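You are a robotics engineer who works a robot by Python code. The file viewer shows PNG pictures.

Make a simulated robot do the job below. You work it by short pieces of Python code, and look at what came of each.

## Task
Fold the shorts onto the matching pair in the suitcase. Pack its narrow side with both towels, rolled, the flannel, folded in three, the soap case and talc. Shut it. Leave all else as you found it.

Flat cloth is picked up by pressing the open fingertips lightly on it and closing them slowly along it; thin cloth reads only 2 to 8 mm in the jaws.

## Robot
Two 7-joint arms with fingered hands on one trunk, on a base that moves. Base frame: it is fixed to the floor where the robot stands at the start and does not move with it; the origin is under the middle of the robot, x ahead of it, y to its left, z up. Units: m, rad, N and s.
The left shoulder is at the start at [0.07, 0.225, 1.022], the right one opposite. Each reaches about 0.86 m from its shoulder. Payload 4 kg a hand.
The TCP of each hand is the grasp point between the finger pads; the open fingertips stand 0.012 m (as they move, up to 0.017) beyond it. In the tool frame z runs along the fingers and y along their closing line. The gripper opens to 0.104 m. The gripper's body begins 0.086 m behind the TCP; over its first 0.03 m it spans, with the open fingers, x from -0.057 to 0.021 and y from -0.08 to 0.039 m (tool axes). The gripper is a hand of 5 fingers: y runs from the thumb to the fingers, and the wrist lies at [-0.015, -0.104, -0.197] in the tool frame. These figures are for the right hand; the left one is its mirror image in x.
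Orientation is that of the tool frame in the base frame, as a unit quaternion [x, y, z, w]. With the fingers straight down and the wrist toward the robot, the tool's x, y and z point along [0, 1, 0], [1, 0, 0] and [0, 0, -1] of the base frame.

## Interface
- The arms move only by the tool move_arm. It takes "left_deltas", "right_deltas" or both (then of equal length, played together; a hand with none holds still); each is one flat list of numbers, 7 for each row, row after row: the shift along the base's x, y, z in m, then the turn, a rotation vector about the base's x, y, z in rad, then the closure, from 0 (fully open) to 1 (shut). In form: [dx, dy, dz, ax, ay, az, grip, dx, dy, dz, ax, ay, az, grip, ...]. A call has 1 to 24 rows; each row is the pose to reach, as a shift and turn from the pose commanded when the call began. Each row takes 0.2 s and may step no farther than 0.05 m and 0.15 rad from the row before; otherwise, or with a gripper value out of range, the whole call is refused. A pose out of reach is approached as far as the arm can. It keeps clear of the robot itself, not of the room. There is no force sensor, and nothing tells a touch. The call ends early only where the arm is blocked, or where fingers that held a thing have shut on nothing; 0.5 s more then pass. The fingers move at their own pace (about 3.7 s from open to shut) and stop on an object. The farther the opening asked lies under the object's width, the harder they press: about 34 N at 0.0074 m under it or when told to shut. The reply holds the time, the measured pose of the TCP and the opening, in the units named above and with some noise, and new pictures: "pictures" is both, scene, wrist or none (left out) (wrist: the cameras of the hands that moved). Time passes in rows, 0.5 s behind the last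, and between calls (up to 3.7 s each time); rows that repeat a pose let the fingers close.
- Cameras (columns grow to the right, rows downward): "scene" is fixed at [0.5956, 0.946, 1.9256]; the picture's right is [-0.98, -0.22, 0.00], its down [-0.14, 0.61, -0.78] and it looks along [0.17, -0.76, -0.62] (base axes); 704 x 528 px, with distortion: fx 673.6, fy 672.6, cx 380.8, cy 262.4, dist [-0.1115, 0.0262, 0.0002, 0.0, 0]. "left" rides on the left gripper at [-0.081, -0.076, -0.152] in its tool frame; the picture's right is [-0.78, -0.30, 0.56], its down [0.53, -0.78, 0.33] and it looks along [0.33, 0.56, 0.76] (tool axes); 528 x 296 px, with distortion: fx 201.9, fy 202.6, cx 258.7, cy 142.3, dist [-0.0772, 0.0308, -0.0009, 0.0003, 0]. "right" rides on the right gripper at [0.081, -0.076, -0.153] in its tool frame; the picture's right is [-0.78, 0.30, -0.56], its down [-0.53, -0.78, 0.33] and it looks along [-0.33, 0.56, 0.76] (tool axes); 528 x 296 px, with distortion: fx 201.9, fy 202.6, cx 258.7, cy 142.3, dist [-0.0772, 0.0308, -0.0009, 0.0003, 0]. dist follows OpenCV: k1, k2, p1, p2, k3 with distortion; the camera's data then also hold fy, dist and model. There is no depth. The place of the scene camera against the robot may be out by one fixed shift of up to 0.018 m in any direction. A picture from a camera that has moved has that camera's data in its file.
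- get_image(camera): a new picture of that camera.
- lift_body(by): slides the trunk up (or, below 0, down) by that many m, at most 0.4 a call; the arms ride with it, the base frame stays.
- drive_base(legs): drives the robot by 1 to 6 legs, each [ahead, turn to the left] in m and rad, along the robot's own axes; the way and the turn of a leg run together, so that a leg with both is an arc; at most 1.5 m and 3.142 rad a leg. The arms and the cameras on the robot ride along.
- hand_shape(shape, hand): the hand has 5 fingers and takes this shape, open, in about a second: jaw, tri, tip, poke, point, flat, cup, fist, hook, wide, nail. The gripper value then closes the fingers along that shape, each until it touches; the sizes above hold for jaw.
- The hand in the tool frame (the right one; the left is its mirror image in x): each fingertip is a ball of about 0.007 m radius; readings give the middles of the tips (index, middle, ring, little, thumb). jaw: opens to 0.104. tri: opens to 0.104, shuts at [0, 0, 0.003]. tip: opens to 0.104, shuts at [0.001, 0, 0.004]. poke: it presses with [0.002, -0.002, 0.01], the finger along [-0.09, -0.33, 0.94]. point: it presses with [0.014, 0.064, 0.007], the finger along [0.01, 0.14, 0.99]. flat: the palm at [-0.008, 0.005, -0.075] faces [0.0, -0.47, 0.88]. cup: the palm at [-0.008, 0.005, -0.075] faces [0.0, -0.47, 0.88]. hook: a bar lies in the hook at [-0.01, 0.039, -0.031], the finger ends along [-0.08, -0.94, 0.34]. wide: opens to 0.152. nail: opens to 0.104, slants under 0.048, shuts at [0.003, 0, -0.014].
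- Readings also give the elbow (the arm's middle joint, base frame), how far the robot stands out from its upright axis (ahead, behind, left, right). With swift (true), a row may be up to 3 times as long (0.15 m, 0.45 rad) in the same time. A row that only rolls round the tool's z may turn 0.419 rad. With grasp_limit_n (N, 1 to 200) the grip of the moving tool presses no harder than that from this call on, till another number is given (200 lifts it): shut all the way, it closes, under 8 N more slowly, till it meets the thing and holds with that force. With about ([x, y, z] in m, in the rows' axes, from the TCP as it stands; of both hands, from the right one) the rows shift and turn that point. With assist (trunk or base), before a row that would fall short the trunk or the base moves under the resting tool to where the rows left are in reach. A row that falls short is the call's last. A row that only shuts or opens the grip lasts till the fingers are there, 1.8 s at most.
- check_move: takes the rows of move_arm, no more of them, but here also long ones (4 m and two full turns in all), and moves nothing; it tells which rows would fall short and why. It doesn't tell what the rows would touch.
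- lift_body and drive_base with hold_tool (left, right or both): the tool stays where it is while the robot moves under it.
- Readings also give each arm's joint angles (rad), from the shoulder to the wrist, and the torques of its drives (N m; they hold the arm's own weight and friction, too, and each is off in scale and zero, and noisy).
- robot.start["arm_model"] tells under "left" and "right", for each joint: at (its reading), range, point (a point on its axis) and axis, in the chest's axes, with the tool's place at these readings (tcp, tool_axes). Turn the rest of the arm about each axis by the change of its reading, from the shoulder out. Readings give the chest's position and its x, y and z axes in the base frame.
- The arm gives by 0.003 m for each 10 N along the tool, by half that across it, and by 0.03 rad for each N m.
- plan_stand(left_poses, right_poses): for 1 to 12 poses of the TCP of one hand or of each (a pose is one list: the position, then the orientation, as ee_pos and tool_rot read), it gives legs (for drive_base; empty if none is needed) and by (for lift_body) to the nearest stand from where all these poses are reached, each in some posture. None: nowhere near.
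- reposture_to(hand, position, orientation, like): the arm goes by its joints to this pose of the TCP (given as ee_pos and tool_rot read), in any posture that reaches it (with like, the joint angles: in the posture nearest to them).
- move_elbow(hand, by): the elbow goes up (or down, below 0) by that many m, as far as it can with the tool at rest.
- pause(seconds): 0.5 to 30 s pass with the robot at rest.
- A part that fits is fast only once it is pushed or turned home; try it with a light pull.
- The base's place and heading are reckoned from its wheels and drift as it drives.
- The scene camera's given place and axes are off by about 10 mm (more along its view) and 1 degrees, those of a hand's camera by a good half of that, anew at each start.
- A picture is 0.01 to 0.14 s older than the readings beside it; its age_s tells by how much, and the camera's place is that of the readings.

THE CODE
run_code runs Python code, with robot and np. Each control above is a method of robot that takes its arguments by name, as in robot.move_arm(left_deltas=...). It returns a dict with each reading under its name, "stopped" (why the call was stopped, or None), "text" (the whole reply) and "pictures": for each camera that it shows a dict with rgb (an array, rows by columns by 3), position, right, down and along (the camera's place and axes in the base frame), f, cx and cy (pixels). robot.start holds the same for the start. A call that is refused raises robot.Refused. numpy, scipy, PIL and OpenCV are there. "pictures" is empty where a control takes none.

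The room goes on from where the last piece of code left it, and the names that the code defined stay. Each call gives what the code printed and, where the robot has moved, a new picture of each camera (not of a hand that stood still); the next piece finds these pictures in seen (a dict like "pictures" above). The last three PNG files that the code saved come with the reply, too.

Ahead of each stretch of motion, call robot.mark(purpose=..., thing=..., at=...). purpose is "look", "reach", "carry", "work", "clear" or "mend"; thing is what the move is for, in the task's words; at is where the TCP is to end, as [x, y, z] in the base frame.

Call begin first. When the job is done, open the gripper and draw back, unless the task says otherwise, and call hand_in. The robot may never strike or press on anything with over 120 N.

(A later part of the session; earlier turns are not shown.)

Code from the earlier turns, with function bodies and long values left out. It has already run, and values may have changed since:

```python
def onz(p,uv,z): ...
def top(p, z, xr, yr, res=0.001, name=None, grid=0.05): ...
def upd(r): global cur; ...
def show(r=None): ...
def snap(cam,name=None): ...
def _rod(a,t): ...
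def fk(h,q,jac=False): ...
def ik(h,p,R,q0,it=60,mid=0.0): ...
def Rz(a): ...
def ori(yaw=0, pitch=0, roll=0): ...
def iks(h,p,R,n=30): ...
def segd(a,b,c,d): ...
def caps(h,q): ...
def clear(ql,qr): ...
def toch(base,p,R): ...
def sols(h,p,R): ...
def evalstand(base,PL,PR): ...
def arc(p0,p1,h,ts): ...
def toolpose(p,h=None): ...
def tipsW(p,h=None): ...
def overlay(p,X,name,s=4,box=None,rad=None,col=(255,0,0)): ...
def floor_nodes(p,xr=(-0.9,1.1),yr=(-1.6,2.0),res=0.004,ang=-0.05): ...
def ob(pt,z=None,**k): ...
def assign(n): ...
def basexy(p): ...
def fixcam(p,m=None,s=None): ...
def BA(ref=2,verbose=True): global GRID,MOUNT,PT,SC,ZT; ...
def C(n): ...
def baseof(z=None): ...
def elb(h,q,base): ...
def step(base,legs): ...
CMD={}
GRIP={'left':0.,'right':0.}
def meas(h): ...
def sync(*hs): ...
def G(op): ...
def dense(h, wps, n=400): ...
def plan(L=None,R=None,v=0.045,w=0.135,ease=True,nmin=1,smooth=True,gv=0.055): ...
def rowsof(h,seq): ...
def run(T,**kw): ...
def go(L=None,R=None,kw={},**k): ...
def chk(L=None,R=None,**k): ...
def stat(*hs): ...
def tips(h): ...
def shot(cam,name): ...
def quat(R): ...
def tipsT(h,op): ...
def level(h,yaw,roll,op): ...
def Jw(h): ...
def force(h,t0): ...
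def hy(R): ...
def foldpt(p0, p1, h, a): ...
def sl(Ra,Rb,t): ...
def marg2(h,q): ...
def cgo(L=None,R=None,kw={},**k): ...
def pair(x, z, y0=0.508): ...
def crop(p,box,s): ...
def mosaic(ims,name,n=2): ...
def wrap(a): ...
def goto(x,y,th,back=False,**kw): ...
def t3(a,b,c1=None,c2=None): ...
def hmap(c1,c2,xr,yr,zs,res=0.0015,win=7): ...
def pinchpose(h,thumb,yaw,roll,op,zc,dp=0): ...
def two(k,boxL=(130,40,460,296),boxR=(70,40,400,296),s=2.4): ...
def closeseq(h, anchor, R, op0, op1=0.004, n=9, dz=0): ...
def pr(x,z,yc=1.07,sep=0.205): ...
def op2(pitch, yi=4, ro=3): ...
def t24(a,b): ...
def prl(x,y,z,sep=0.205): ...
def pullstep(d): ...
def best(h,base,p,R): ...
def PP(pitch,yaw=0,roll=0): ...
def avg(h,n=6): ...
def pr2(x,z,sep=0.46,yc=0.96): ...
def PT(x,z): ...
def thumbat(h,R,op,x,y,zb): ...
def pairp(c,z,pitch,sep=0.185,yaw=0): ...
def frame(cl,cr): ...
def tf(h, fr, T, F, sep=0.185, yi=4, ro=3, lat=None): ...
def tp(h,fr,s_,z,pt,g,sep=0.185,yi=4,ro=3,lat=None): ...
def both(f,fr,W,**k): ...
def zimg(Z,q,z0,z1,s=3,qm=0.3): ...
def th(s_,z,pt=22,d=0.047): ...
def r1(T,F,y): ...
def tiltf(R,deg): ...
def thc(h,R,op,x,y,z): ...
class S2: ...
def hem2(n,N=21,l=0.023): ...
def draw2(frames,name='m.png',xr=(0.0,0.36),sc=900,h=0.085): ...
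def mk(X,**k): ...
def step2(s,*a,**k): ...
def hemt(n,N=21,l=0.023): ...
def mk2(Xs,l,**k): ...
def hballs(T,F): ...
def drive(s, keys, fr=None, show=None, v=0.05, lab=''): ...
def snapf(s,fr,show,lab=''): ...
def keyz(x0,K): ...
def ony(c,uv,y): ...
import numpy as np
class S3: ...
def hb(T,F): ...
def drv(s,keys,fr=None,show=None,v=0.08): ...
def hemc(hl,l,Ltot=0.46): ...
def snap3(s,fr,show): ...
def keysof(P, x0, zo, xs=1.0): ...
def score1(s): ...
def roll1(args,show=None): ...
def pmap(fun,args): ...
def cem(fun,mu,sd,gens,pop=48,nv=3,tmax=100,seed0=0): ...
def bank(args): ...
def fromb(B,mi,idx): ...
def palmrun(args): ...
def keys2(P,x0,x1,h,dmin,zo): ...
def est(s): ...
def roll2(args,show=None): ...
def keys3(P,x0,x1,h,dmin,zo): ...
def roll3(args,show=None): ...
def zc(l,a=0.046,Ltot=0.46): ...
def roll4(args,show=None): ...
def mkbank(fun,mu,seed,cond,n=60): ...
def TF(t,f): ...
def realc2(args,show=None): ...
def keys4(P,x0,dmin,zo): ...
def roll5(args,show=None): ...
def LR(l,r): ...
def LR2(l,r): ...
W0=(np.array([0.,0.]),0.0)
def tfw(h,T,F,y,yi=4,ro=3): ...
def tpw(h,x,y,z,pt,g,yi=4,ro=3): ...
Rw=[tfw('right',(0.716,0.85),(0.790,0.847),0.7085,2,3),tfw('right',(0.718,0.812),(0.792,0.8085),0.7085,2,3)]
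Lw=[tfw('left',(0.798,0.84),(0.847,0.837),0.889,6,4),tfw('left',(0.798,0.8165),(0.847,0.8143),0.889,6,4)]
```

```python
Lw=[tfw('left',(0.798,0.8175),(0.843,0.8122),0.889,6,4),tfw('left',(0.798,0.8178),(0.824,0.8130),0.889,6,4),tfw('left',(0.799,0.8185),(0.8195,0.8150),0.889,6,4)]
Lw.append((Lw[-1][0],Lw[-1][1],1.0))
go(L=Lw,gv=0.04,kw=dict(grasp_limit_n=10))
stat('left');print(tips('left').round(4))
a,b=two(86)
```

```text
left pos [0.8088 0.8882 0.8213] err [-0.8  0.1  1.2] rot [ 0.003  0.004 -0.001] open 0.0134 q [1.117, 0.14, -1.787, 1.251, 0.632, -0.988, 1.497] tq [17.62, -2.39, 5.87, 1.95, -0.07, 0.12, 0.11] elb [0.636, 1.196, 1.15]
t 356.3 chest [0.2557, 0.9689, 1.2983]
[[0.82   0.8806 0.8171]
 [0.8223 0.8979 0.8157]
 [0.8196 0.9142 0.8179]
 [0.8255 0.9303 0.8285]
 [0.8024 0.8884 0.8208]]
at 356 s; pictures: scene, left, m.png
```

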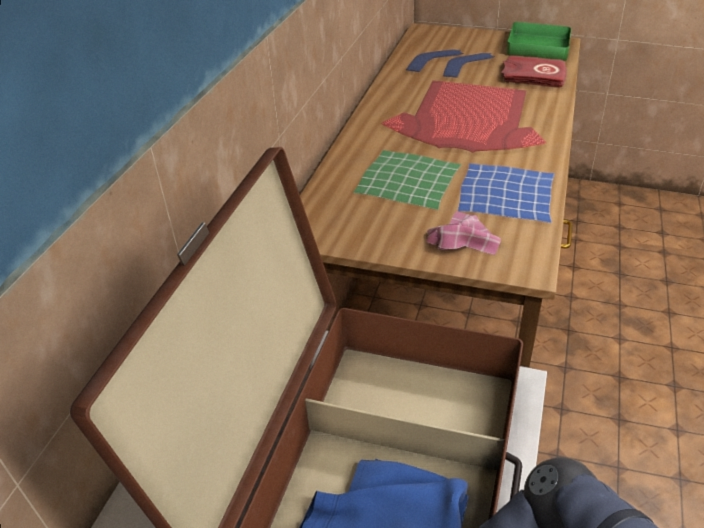

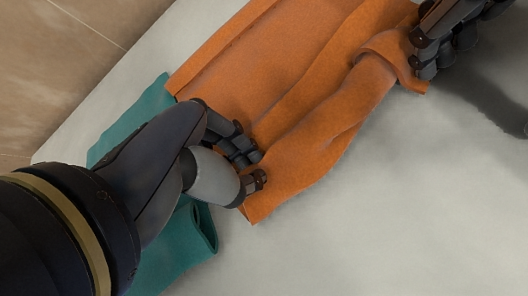

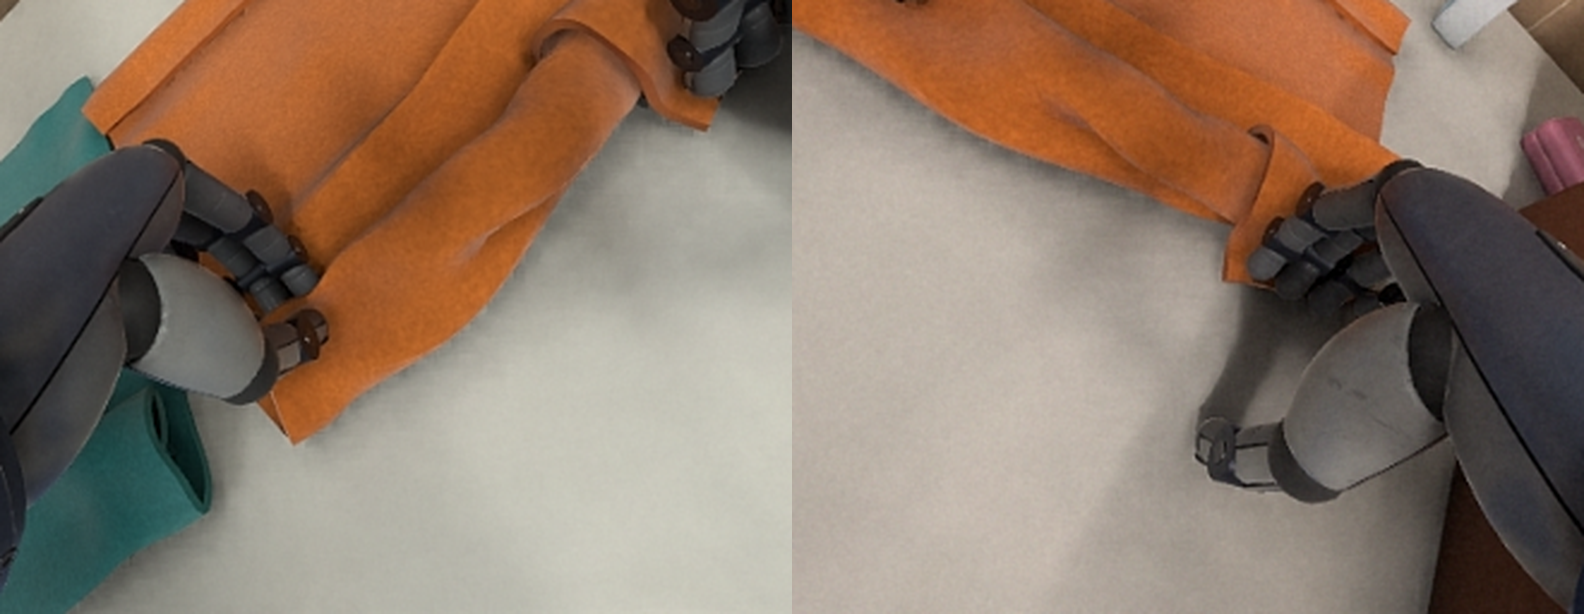

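```python
robot.mark(purpose='mend',thing='orange towel',at=[0.68,0.92,0.83])
Lw=[tpw('left',0.800,0.889,0.843,0,1,5,4),tpw('left',0.765,0.897,0.862,15,1,4,3)]
Rw=[tfw('right',(0.700,0.8115),(0.774,0.8080),0.707,2,3),tfw('right',(0.655,0.8115),(0.729,0.8080),0.70,2,3)]
cgo(L=Lw,R=Rw,v=0.02,kw=dict(grasp_limit_n=12))
stat();print(tips('right').round(4))
a,b=two(87)
```

```text
left pos [0.764  0.897  0.8626] err [-1.  -0.   0.6] rot [-0.001  0.     0.001] open 0.0077 q [1.091, 0.201, -1.902, 1.646, 0.101, -1.367, 1.897] tq [15.87, -2.51, 6.75, 2.85, -0.77, -0.19, 0.21] elb [0.63, 1.217, 1.141]
right pos [0.6936 0.7021 0.8152] err [1.5 0.9 2.1] rot [ 0.001 -0.008 -0.   ] open 0.059 q [0.862, 1.025, -1.66, 1.894, 0.232, -0.771, 1.417] tq [7.16, 6.76, 2.94, 3.87, 0.02, -0.21, -0.12] elb [0.435, 0.46, 1.174]
t 357.8 chest [0.2563, 0.969, 1.2977]
[[0.7307 0.71   0.8104]
 [0.7314 0.6925 0.8091]
 [0.7315 0.6769 0.8117]
 [0.7345 0.6599 0.8237]
 [0.6561 0.7014 0.8131]]
at 358 s; pictures: scene, right, left, m.png
```

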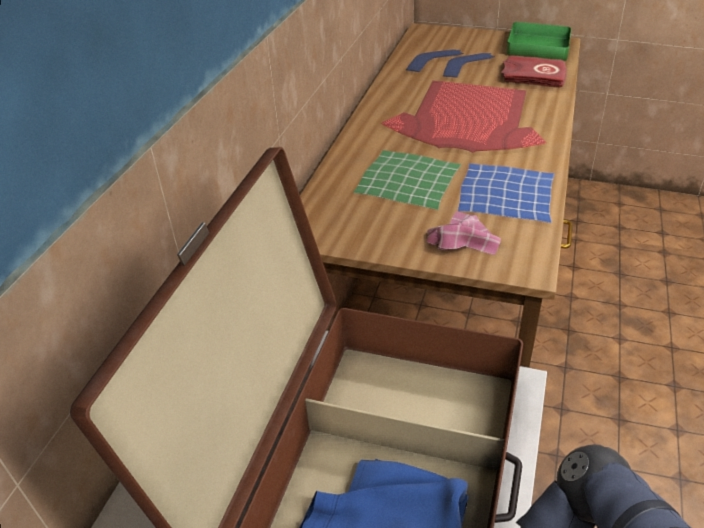

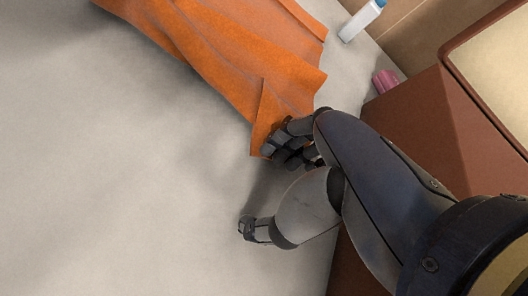

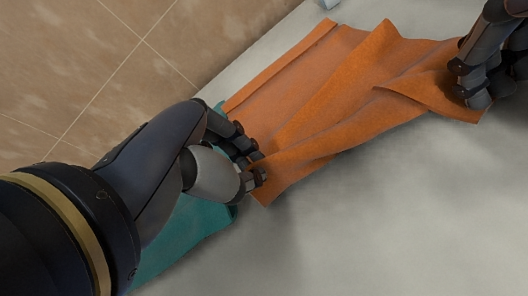

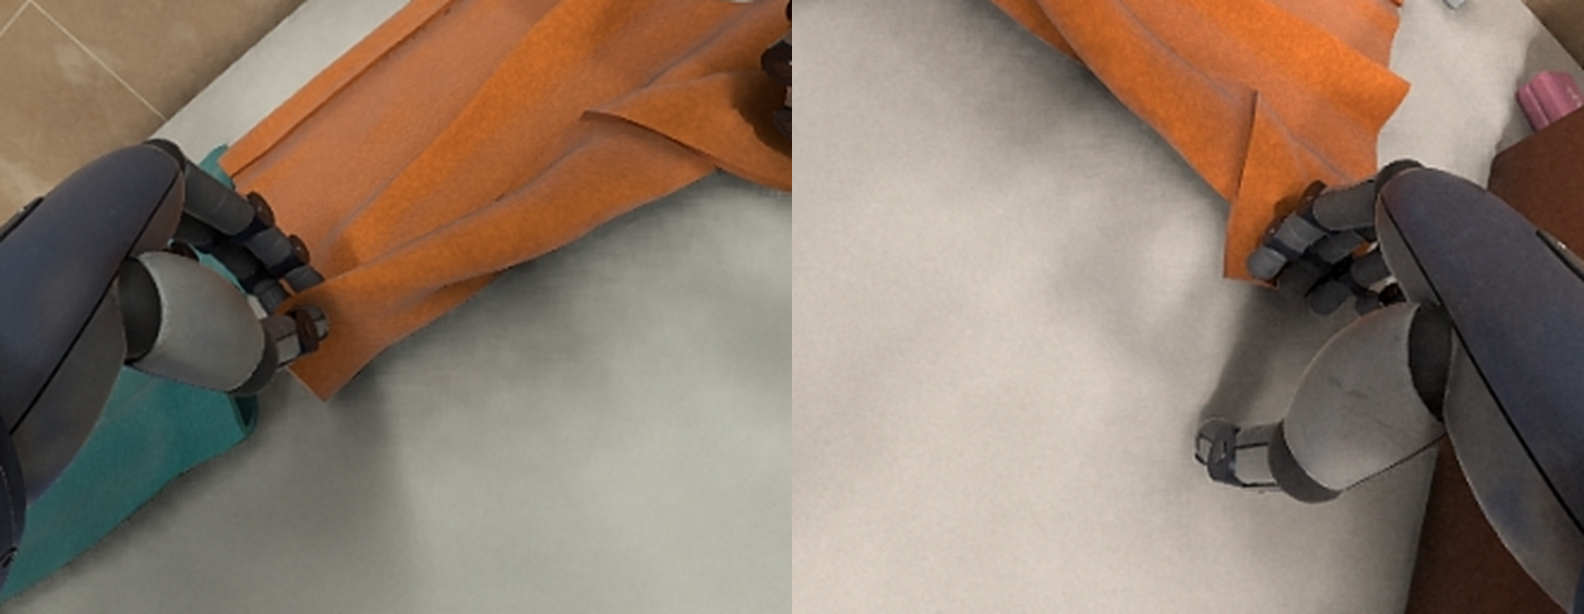

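```python
Lw=[tpw('left',0.720,0.907,0.852,27,1,4,3),tpw('left',0.675,0.915,0.828,35,1,4,3)]
Rw=[tfw('right',(0.610,0.8115),(0.684,0.8080),0.695,2,3),tfw('right',(0.566,0.8115),(0.640,0.8080),0.69,2,3)]
cgo(L=Lw,R=Rw,v=0.025,kw=dict(grasp_limit_n=12))
stat();print(tips('right').round(4))
a,b=two(88,(130,0,528,296),(0,0,400,296),2.2)
```

```text
left pos [0.6738 0.9147 0.8293] err [-1.2 -0.3  1.3] rot [0.004 0.004 0.003] open 0.007 q [0.778, 0.182, -2.037, 1.67, -0.513, -1.702, 2.007] tq [11.08, -2.18, 4.88, 3.48, -0.74, -0.29, 0.24] elb [0.567, 1.216, 1.058]
right pos [0.6043 0.6922 0.8153] err [1.2 1.  2.2] rot [-0.    -0.009 -0.   ] open 0.0584 q [0.693, 1.183, -1.669, 2.107, -0.028, -0.822, 1.574] tq [4.85, 7.97, 1.95, 4.16, 0.13, -0.16, -0.13] elb [0.382, 0.436, 1.186]
t 359.3 chest [0.2565, 0.9689, 1.2974]
[[0.64   0.6992 0.8115]
 [0.6421 0.6826 0.8093]
 [0.6422 0.667  0.8118]
 [0.6452 0.65   0.8239]
 [0.5669 0.6915 0.8132]]
at 359 s; pictures: scene, right, left, m.png
```

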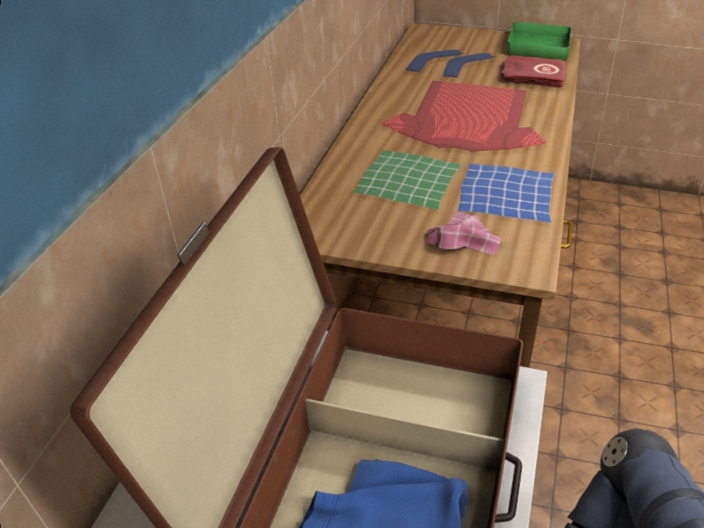

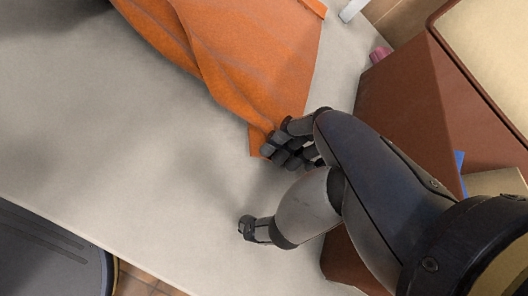

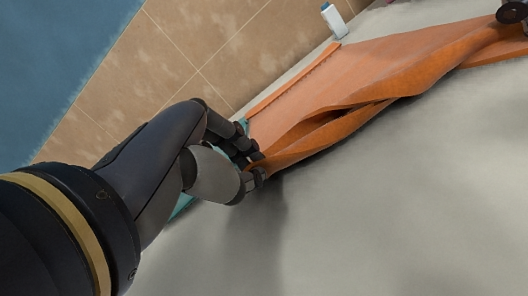

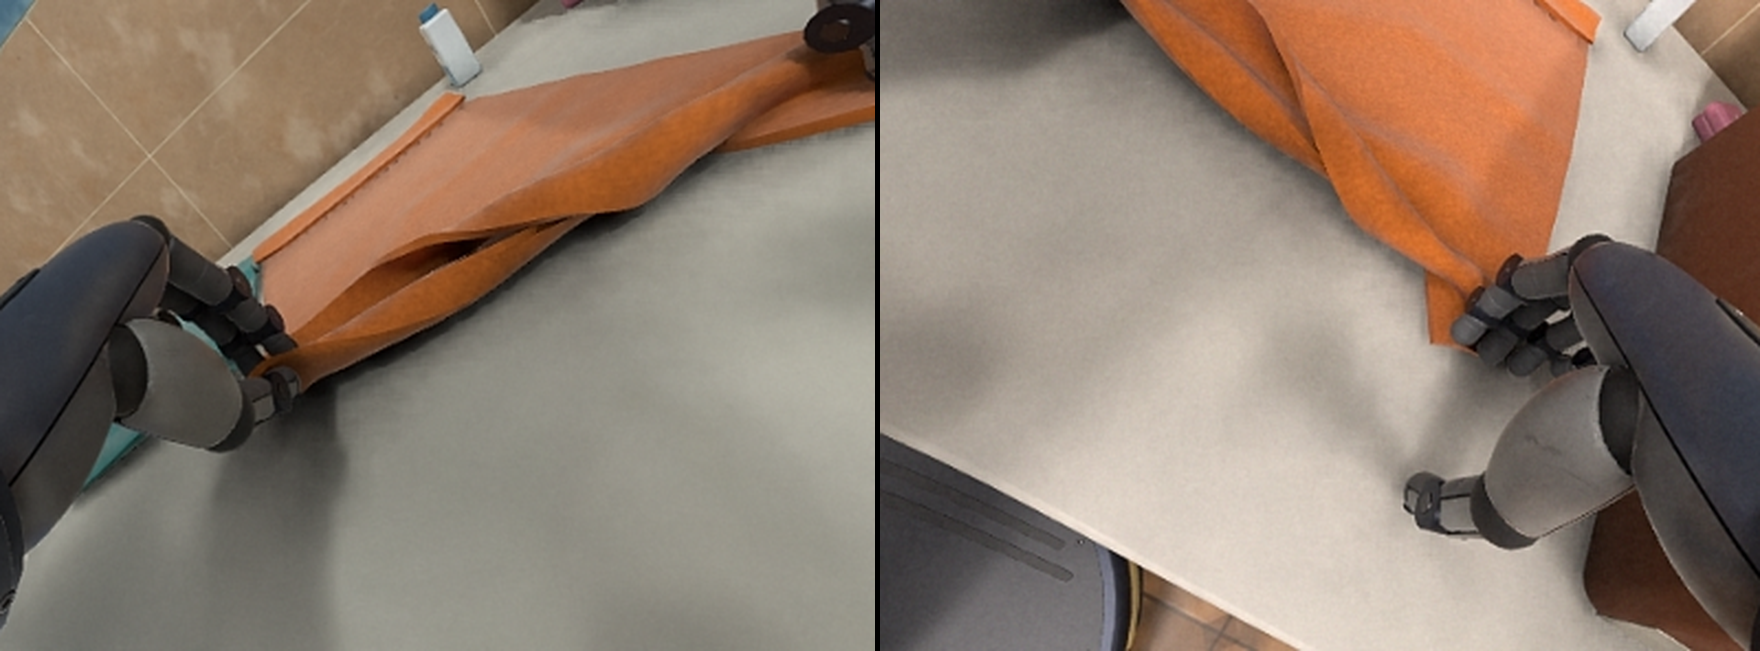

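```python
ta=top(a,0.812,(0.55,1.1),(0.6,1.05),0.0007);tb=top(b,0.812,(0.55,1.1),(0.6,1.05),0.0007)
mosaic([ta,tb],'m2.png')
mosaic([crop(a,(220,0,528,200),4.5)],'m3.png',n=1)
```

```text
at 359 s; pictures: m2.png, m3.png
```

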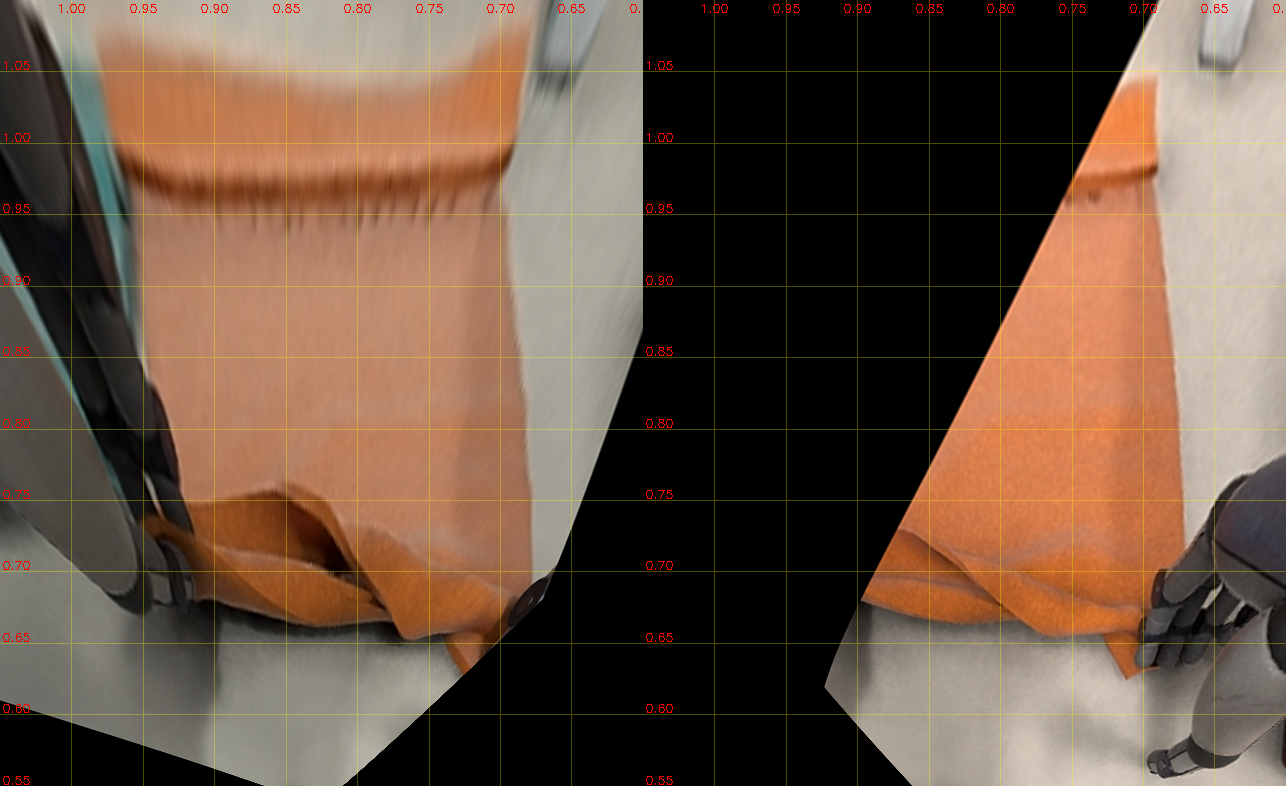

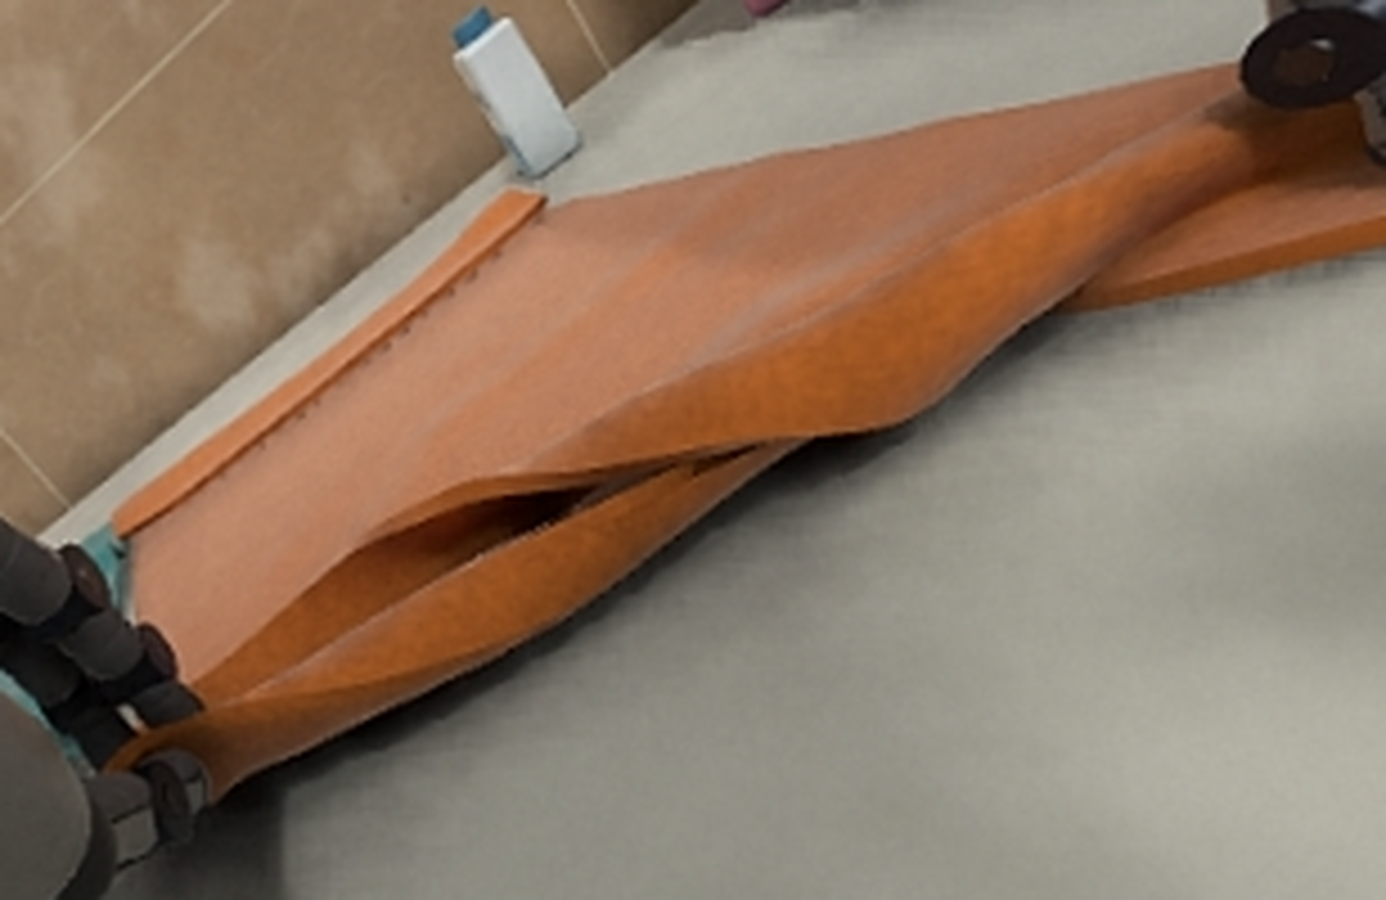

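```python
print(onz(b,[((1665-880)/2.2,180/2.2),((1590-880)/2.2,590/2.2)],0.803))
print(onz(b,[(428,27),(527,195)],0.92))
print(onz(b,[((1432-880)/2.2,343/2.2),((1552-880)/2.2,240/2.2),((1595-880)/2.2,42/2.2)],0.803))
```

```text
[[0.9022 0.5714 0.803 ]
 [0.565  0.5876 0.803 ]]
[[1.012  0.5275 0.92  ]
 [0.746  0.364  0.92  ]]
[[0.6304 0.708  0.803 ]
 [0.7399 0.664  0.803 ]
 [1.0143 0.6829 0.803 ]]
at 359 s; pictures: none, as the robot has not moved
```

```python
Lw=[tpw('left',0.655,0.940,0.828,38,1,4,3)]
Rw=[tfw('right',(0.556,0.8115),(0.630,0.8078),0.668,2,0)]
cgo(L=Lw,R=Rw,v=0.015,kw=dict(grasp_limit_n=12))
stat();print(tips('right').round(4))
a,b=two(89,(130,0,528,296),(0,0,400,296),2.2)
```

```text
left pos [0.6545 0.9396 0.829 ] err [-0.5 -0.4  1. ] rot [ 0.002  0.001 -0.001] open 0.007 q [0.709, 0.251, -2.04, 1.716, -0.66, -1.74, 1.995] tq [9.52, -1.95, 4.33, 3.55, -0.66, -0.58, 0.13] elb [0.548, 1.24, 1.045]
right pos [0.5937 0.6718 0.8148] err [0.6 2.5 1.8] rot [ 0.007 -0.005 -0.001] open 0.06 q [0.681, 1.227, -1.677, 2.119, -0.051, -0.827, 1.56] tq [4.45, 9.9, 2.21, 3.19, -0.16, -1.03, -0.1] elb [0.372, 0.431, 1.195]
t 360.6 chest [0.2562, 0.9692, 1.2975]
[[0.6306 0.6799 0.8101]
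 [0.6303 0.662  0.8088]
 [0.6316 0.6465 0.8123]
 [0.6346 0.6301 0.8251]
 [0.5562 0.6709 0.8129]]
at 361 s; pictures: scene, right, left, m.png
```

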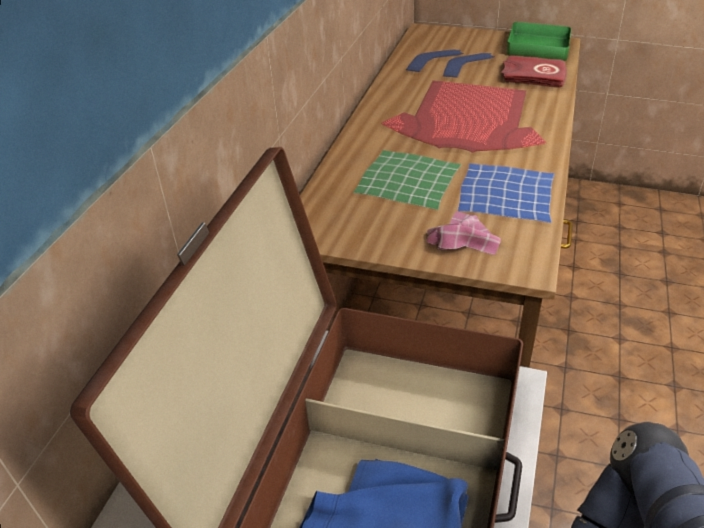

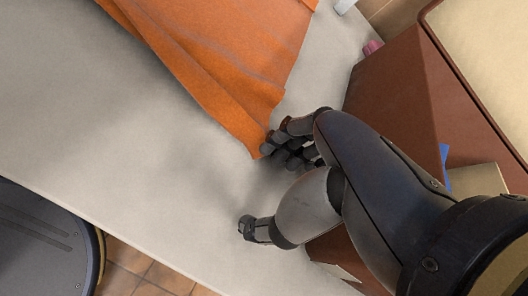

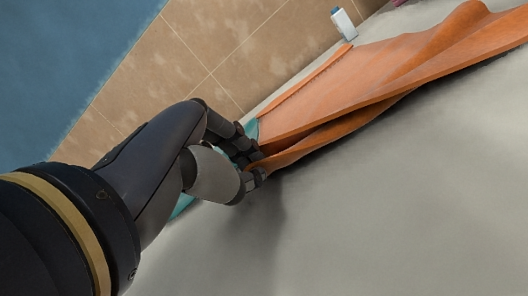

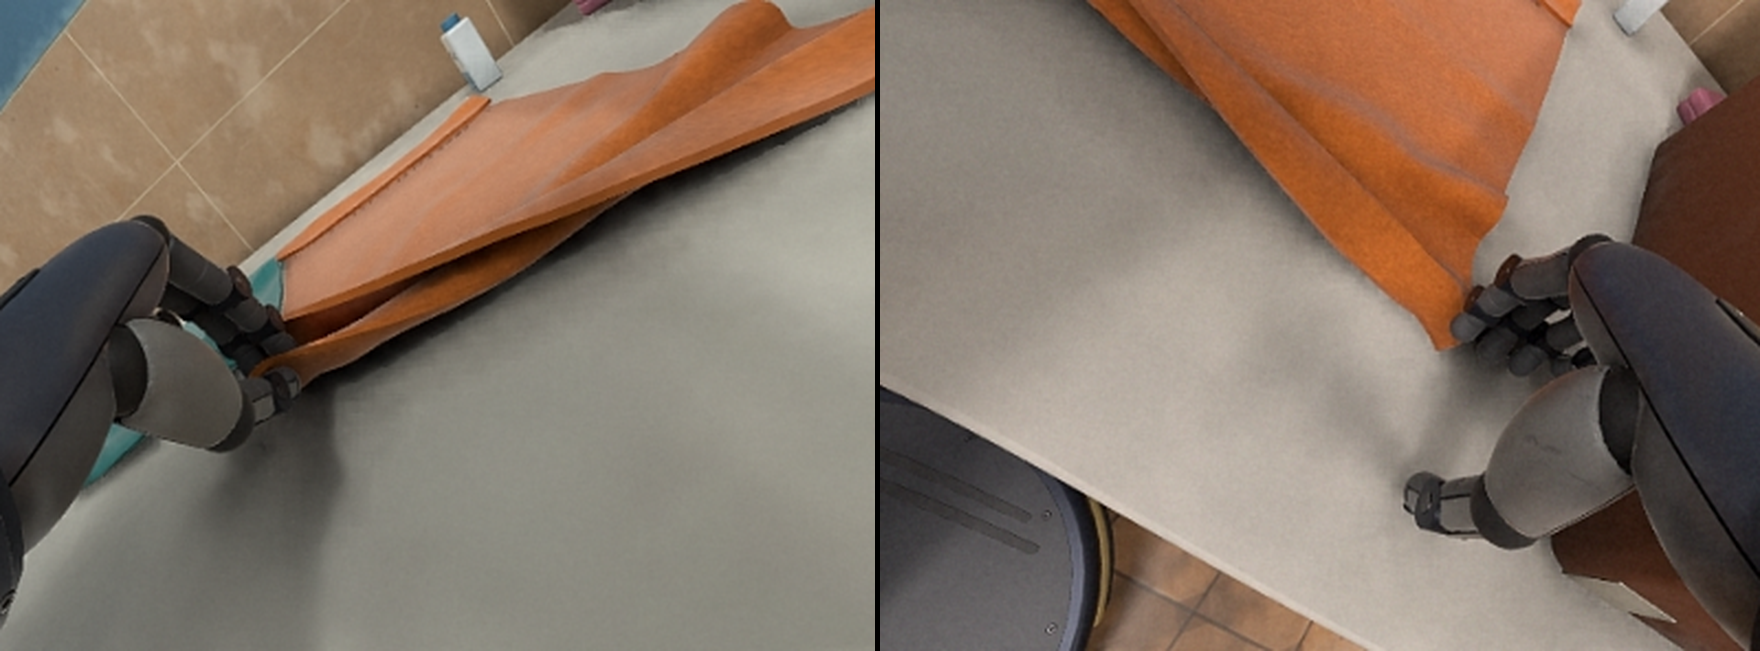

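```python
robot.mark(purpose='mend',thing='orange towel',at=[0.69,0.93,0.87])
Lw=[tpw('left',0.650,0.939,0.831,34,G(0.022),4,3),tpw('left',0.652,0.935,0.860,20,G(0.035),4,3),tpw('left',0.685,0.930,0.872,0,G(0.042),4,3)]
cgo(L=Lw,v=0.03)
stat('left')
a,b=two(90,(130,0,528,296),(0,0,400,296),2.2)
ta=top(a,0.812,(0.55,1.1),(0.6,1.05),0.0007);tb=top(b,0.812,(0.55,1.1),(0.6,1.05),0.0007)
mosaic([ta,tb],'m2.png')
```

```text
left pos [0.6838 0.9295 0.873 ] err [-1.2 -0.5  1. ] rot [ 0.     0.002 -0.002] open 0.0405 q [0.904, 0.361, -1.637, 1.915, 0.234, -1.492, 1.653] tq [14.14, -1.78, 6.45, 3.87, -0.59, -0.01, 0.13] elb [0.594, 1.271, 1.101]
t 363.1 chest [0.2562, 0.969, 1.2969]
at 363 s; pictures: scene, left, m.png, m2.png
```

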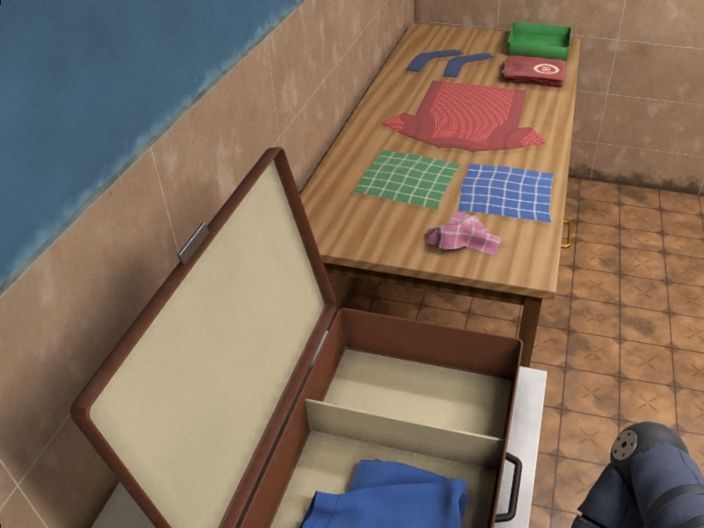

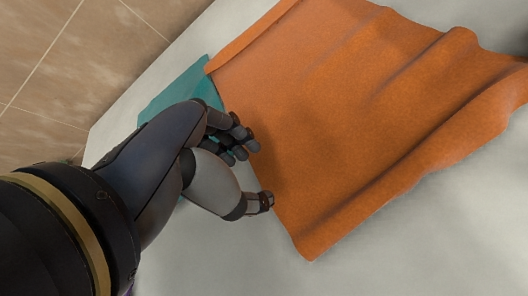

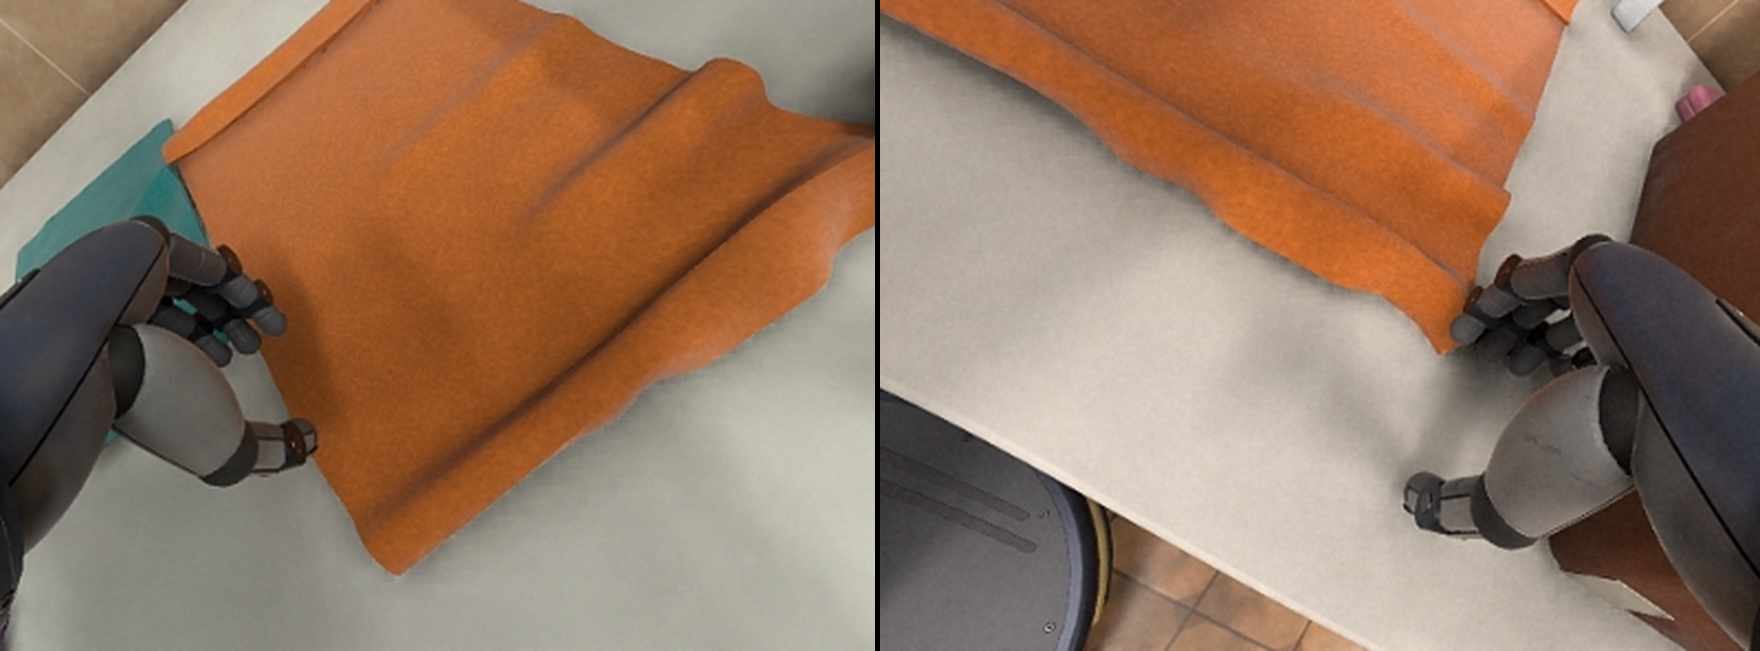

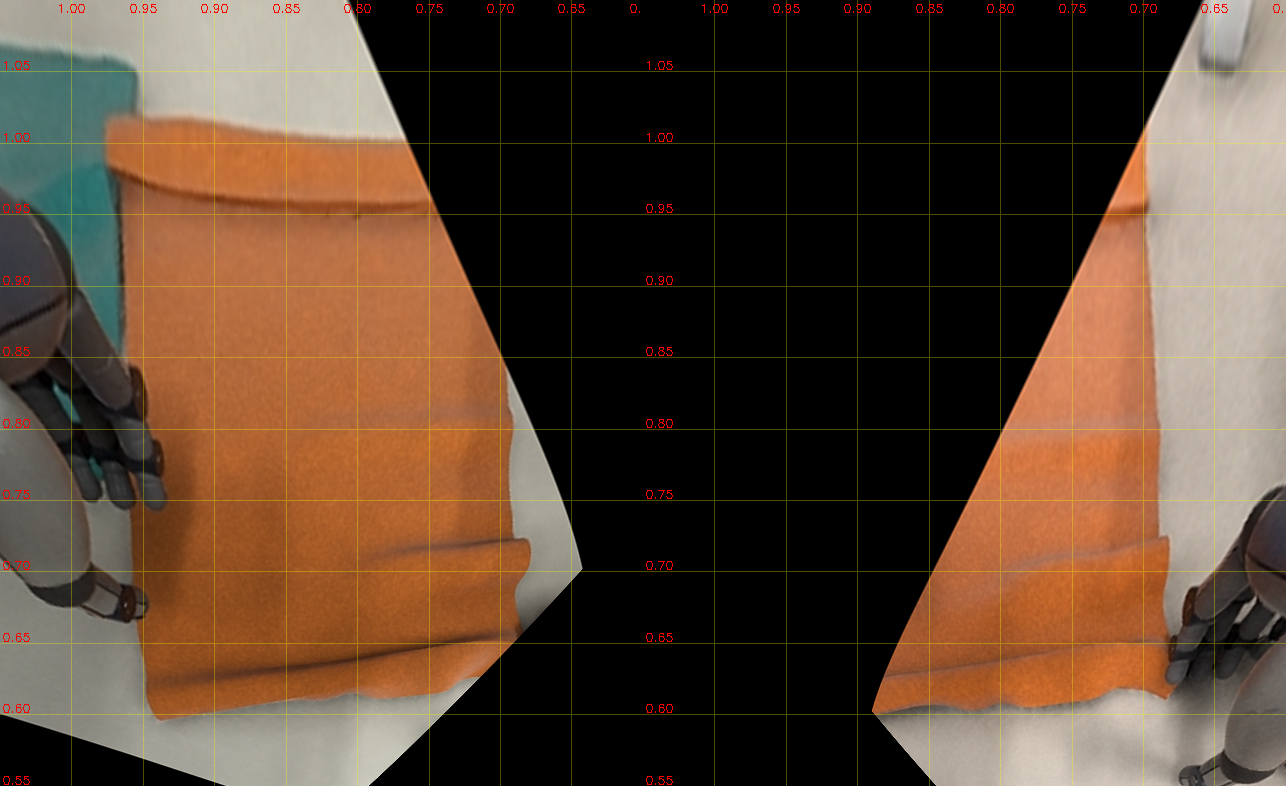

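```python
robot.mark(purpose='reach',thing='orange towel',at=[0.635,0.705,0.865])
fr=frame(np.array([0.597,0.945]),np.array([0.605,0.672]));print(fr)
hv=((0.008,0.86),(0.056,0.861))
Rw=[tfw('right',(0.538,0.8115),(0.612,0.8078),0.670,2,0),tfw('right',(0.541,0.838),(0.612,0.835),0.675,2,0),tf('right',fr,*hv,sep=0.222,yi=2,ro=1)]
pl=tf('left',fr,*hv,sep=0.222,yi=2,ro=1)
l0=(CMD['left'][0],CMD['left'][1],GRIP['left'])
Lw=[l0,l0,pl]
cgo(L=Lw,R=Rw,v=0.03,smooth=False)
stat()
a,b=two(91,(130,0,528,296),(0,0,400,296),2.2)
ta=top(a,0.807,(0.55,1.1),(0.6,1.05),0.0007);tb=top(b,0.807,(0.55,1.1),(0.6,1.05),0.0007)
mosaic([ta,tb],'m2.png')
```

```text
(array([0.601 , 0.8085]), np.float64(1.6785168497271021))
left pos [0.6292 0.9194 0.8652] err [-0.4 -0.2  1.4] rot [0.002 0.005 0.   ] open 0.0346 q [0.824, 0.267, -1.719, 1.963, 0.099, -1.707, 1.78] tq [11.65, -2.48, 5.69, 3.9, -0.47, 0.03, 0.15] elb [0.58, 1.241, 1.076]
right pos [0.6357 0.6994 0.8644] err [-0.3  0.1  0.6] rot [-0.    -0.004 -0.001] open 0.0323 q [0.791, 1.201, -1.644, 2.196, 0.037, -0.899, 1.489] tq [6.67, 8.0, 3.44, 5.4, -0.9, 0.04, 0.05] elb [0.389, 0.434, 1.2]
t 365.2 chest [0.2563, 0.9688, 1.2977]
at 365 s; pictures: scene, right, left, m.png, m2.png
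```

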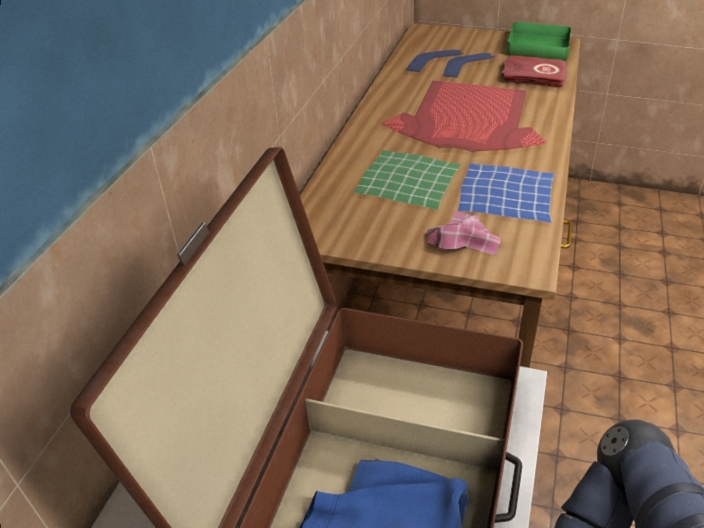

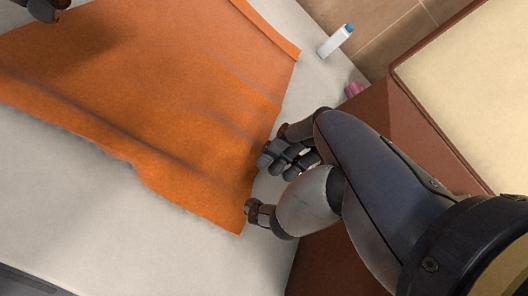

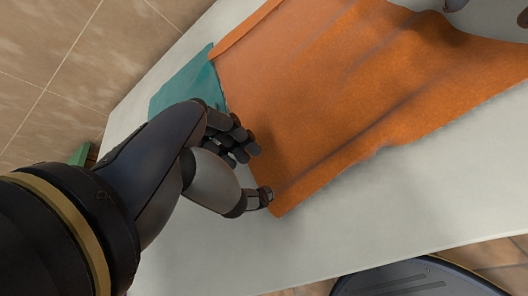

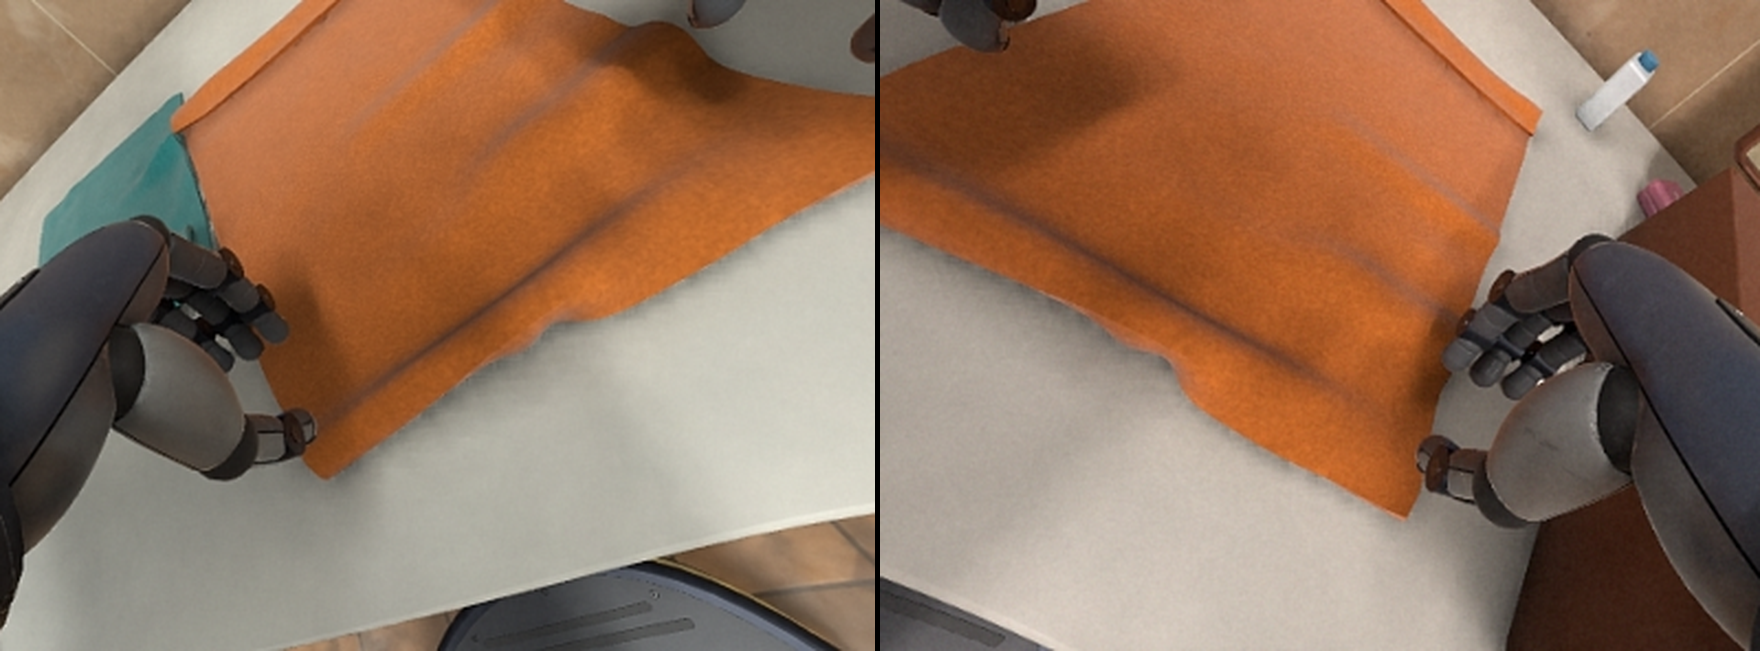

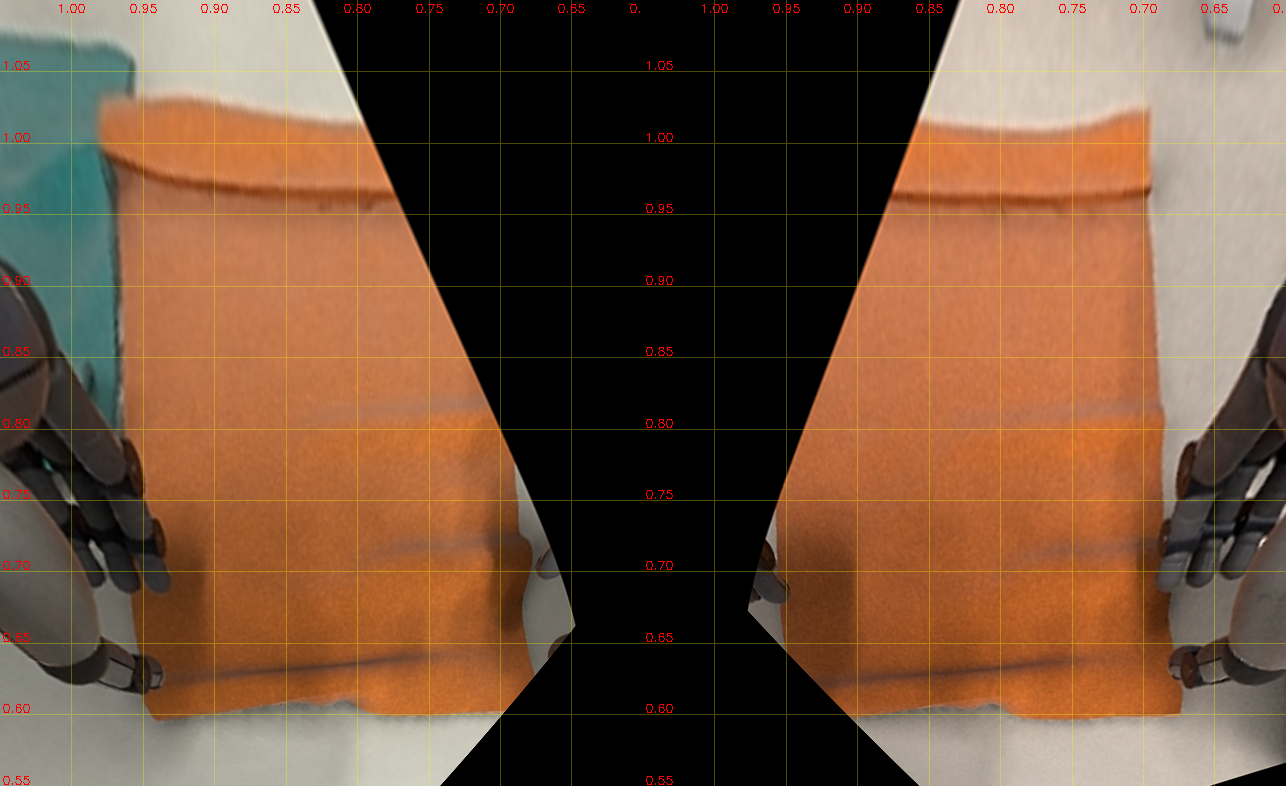

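```python
fr=(np.array([0.598,0.812]),1.5);K=dict(sep=0.228,yi=2,ro=1)
robot.mark(purpose='work',thing='orange towel',at=[0.627,0.926,0.811])
cgo(**both(tf,fr,[((0.008,0.825),(0.050,0.826)),((0.008,0.8072),(0.050,0.8080))],**K),v=0.03)
stat()
go(L=[(*CMD['left'],GRIP['left']),(*CMD['left'],1.0)],R=[(*CMD['right'],GRIP['right']),(*CMD['right'],1.0)],gv=0.04,kw=dict(grasp_limit_n=12))
stat()
a,b=two(92)
```

```text
left pos [0.6223 0.9255 0.8151] err [-1.6 -0.5  4.2] rot [0.    0.006 0.002] open 0.0302 q [0.761, 0.276, -1.778, 1.854, 0.021, -1.593, 1.826] tq [9.25, -1.04, 3.32, 2.89, 0.1, 0.05, 0.07] elb [0.565, 1.245, 1.062]
right pos [0.6292 0.7001 0.8138] err [-0.6  0.6  2.9] rot [-0.    -0.001  0.002] open 0.0274 q [0.684, 1.124, -1.648, 2.059, -0.108, -0.845, 1.58] tq [4.81, 6.59, 2.06, 3.8, -0.17, -0.2, -0.02] elb [0.393, 0.445, 1.173]
t 366.1 chest [0.2547, 0.9692, 1.2981]
left pos [0.6237 0.9256 0.8138] err [-0.2 -0.4  2.9] rot [-0.001 -0.001  0.003] open 0.0146 q [0.761, 0.276, -1.782, 1.852, 0.012, -1.593, 1.829] tq [8.96, -1.93, 3.48, 3.34, 0.15, 0.11, 0.12] elb [0.564, 1.245, 1.061]
right pos [0.6295 0.7006 0.8127] err [-0.3  1.1  1.8] rot [ 0.001 -0.006  0.002] open 0.0142 q [0.681, 1.124, -1.648, 2.059, -0.115, -0.846, 1.583] tq [4.95, 8.17, 2.03, 4.37, -0.03, -0.03, -0.14] elb [0.392, 0.445, 1.172]
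t 368.2 chest [0.2558, 0.9691, 1.2977]
at 368 s; pictures: scene, right, left, m.png
```

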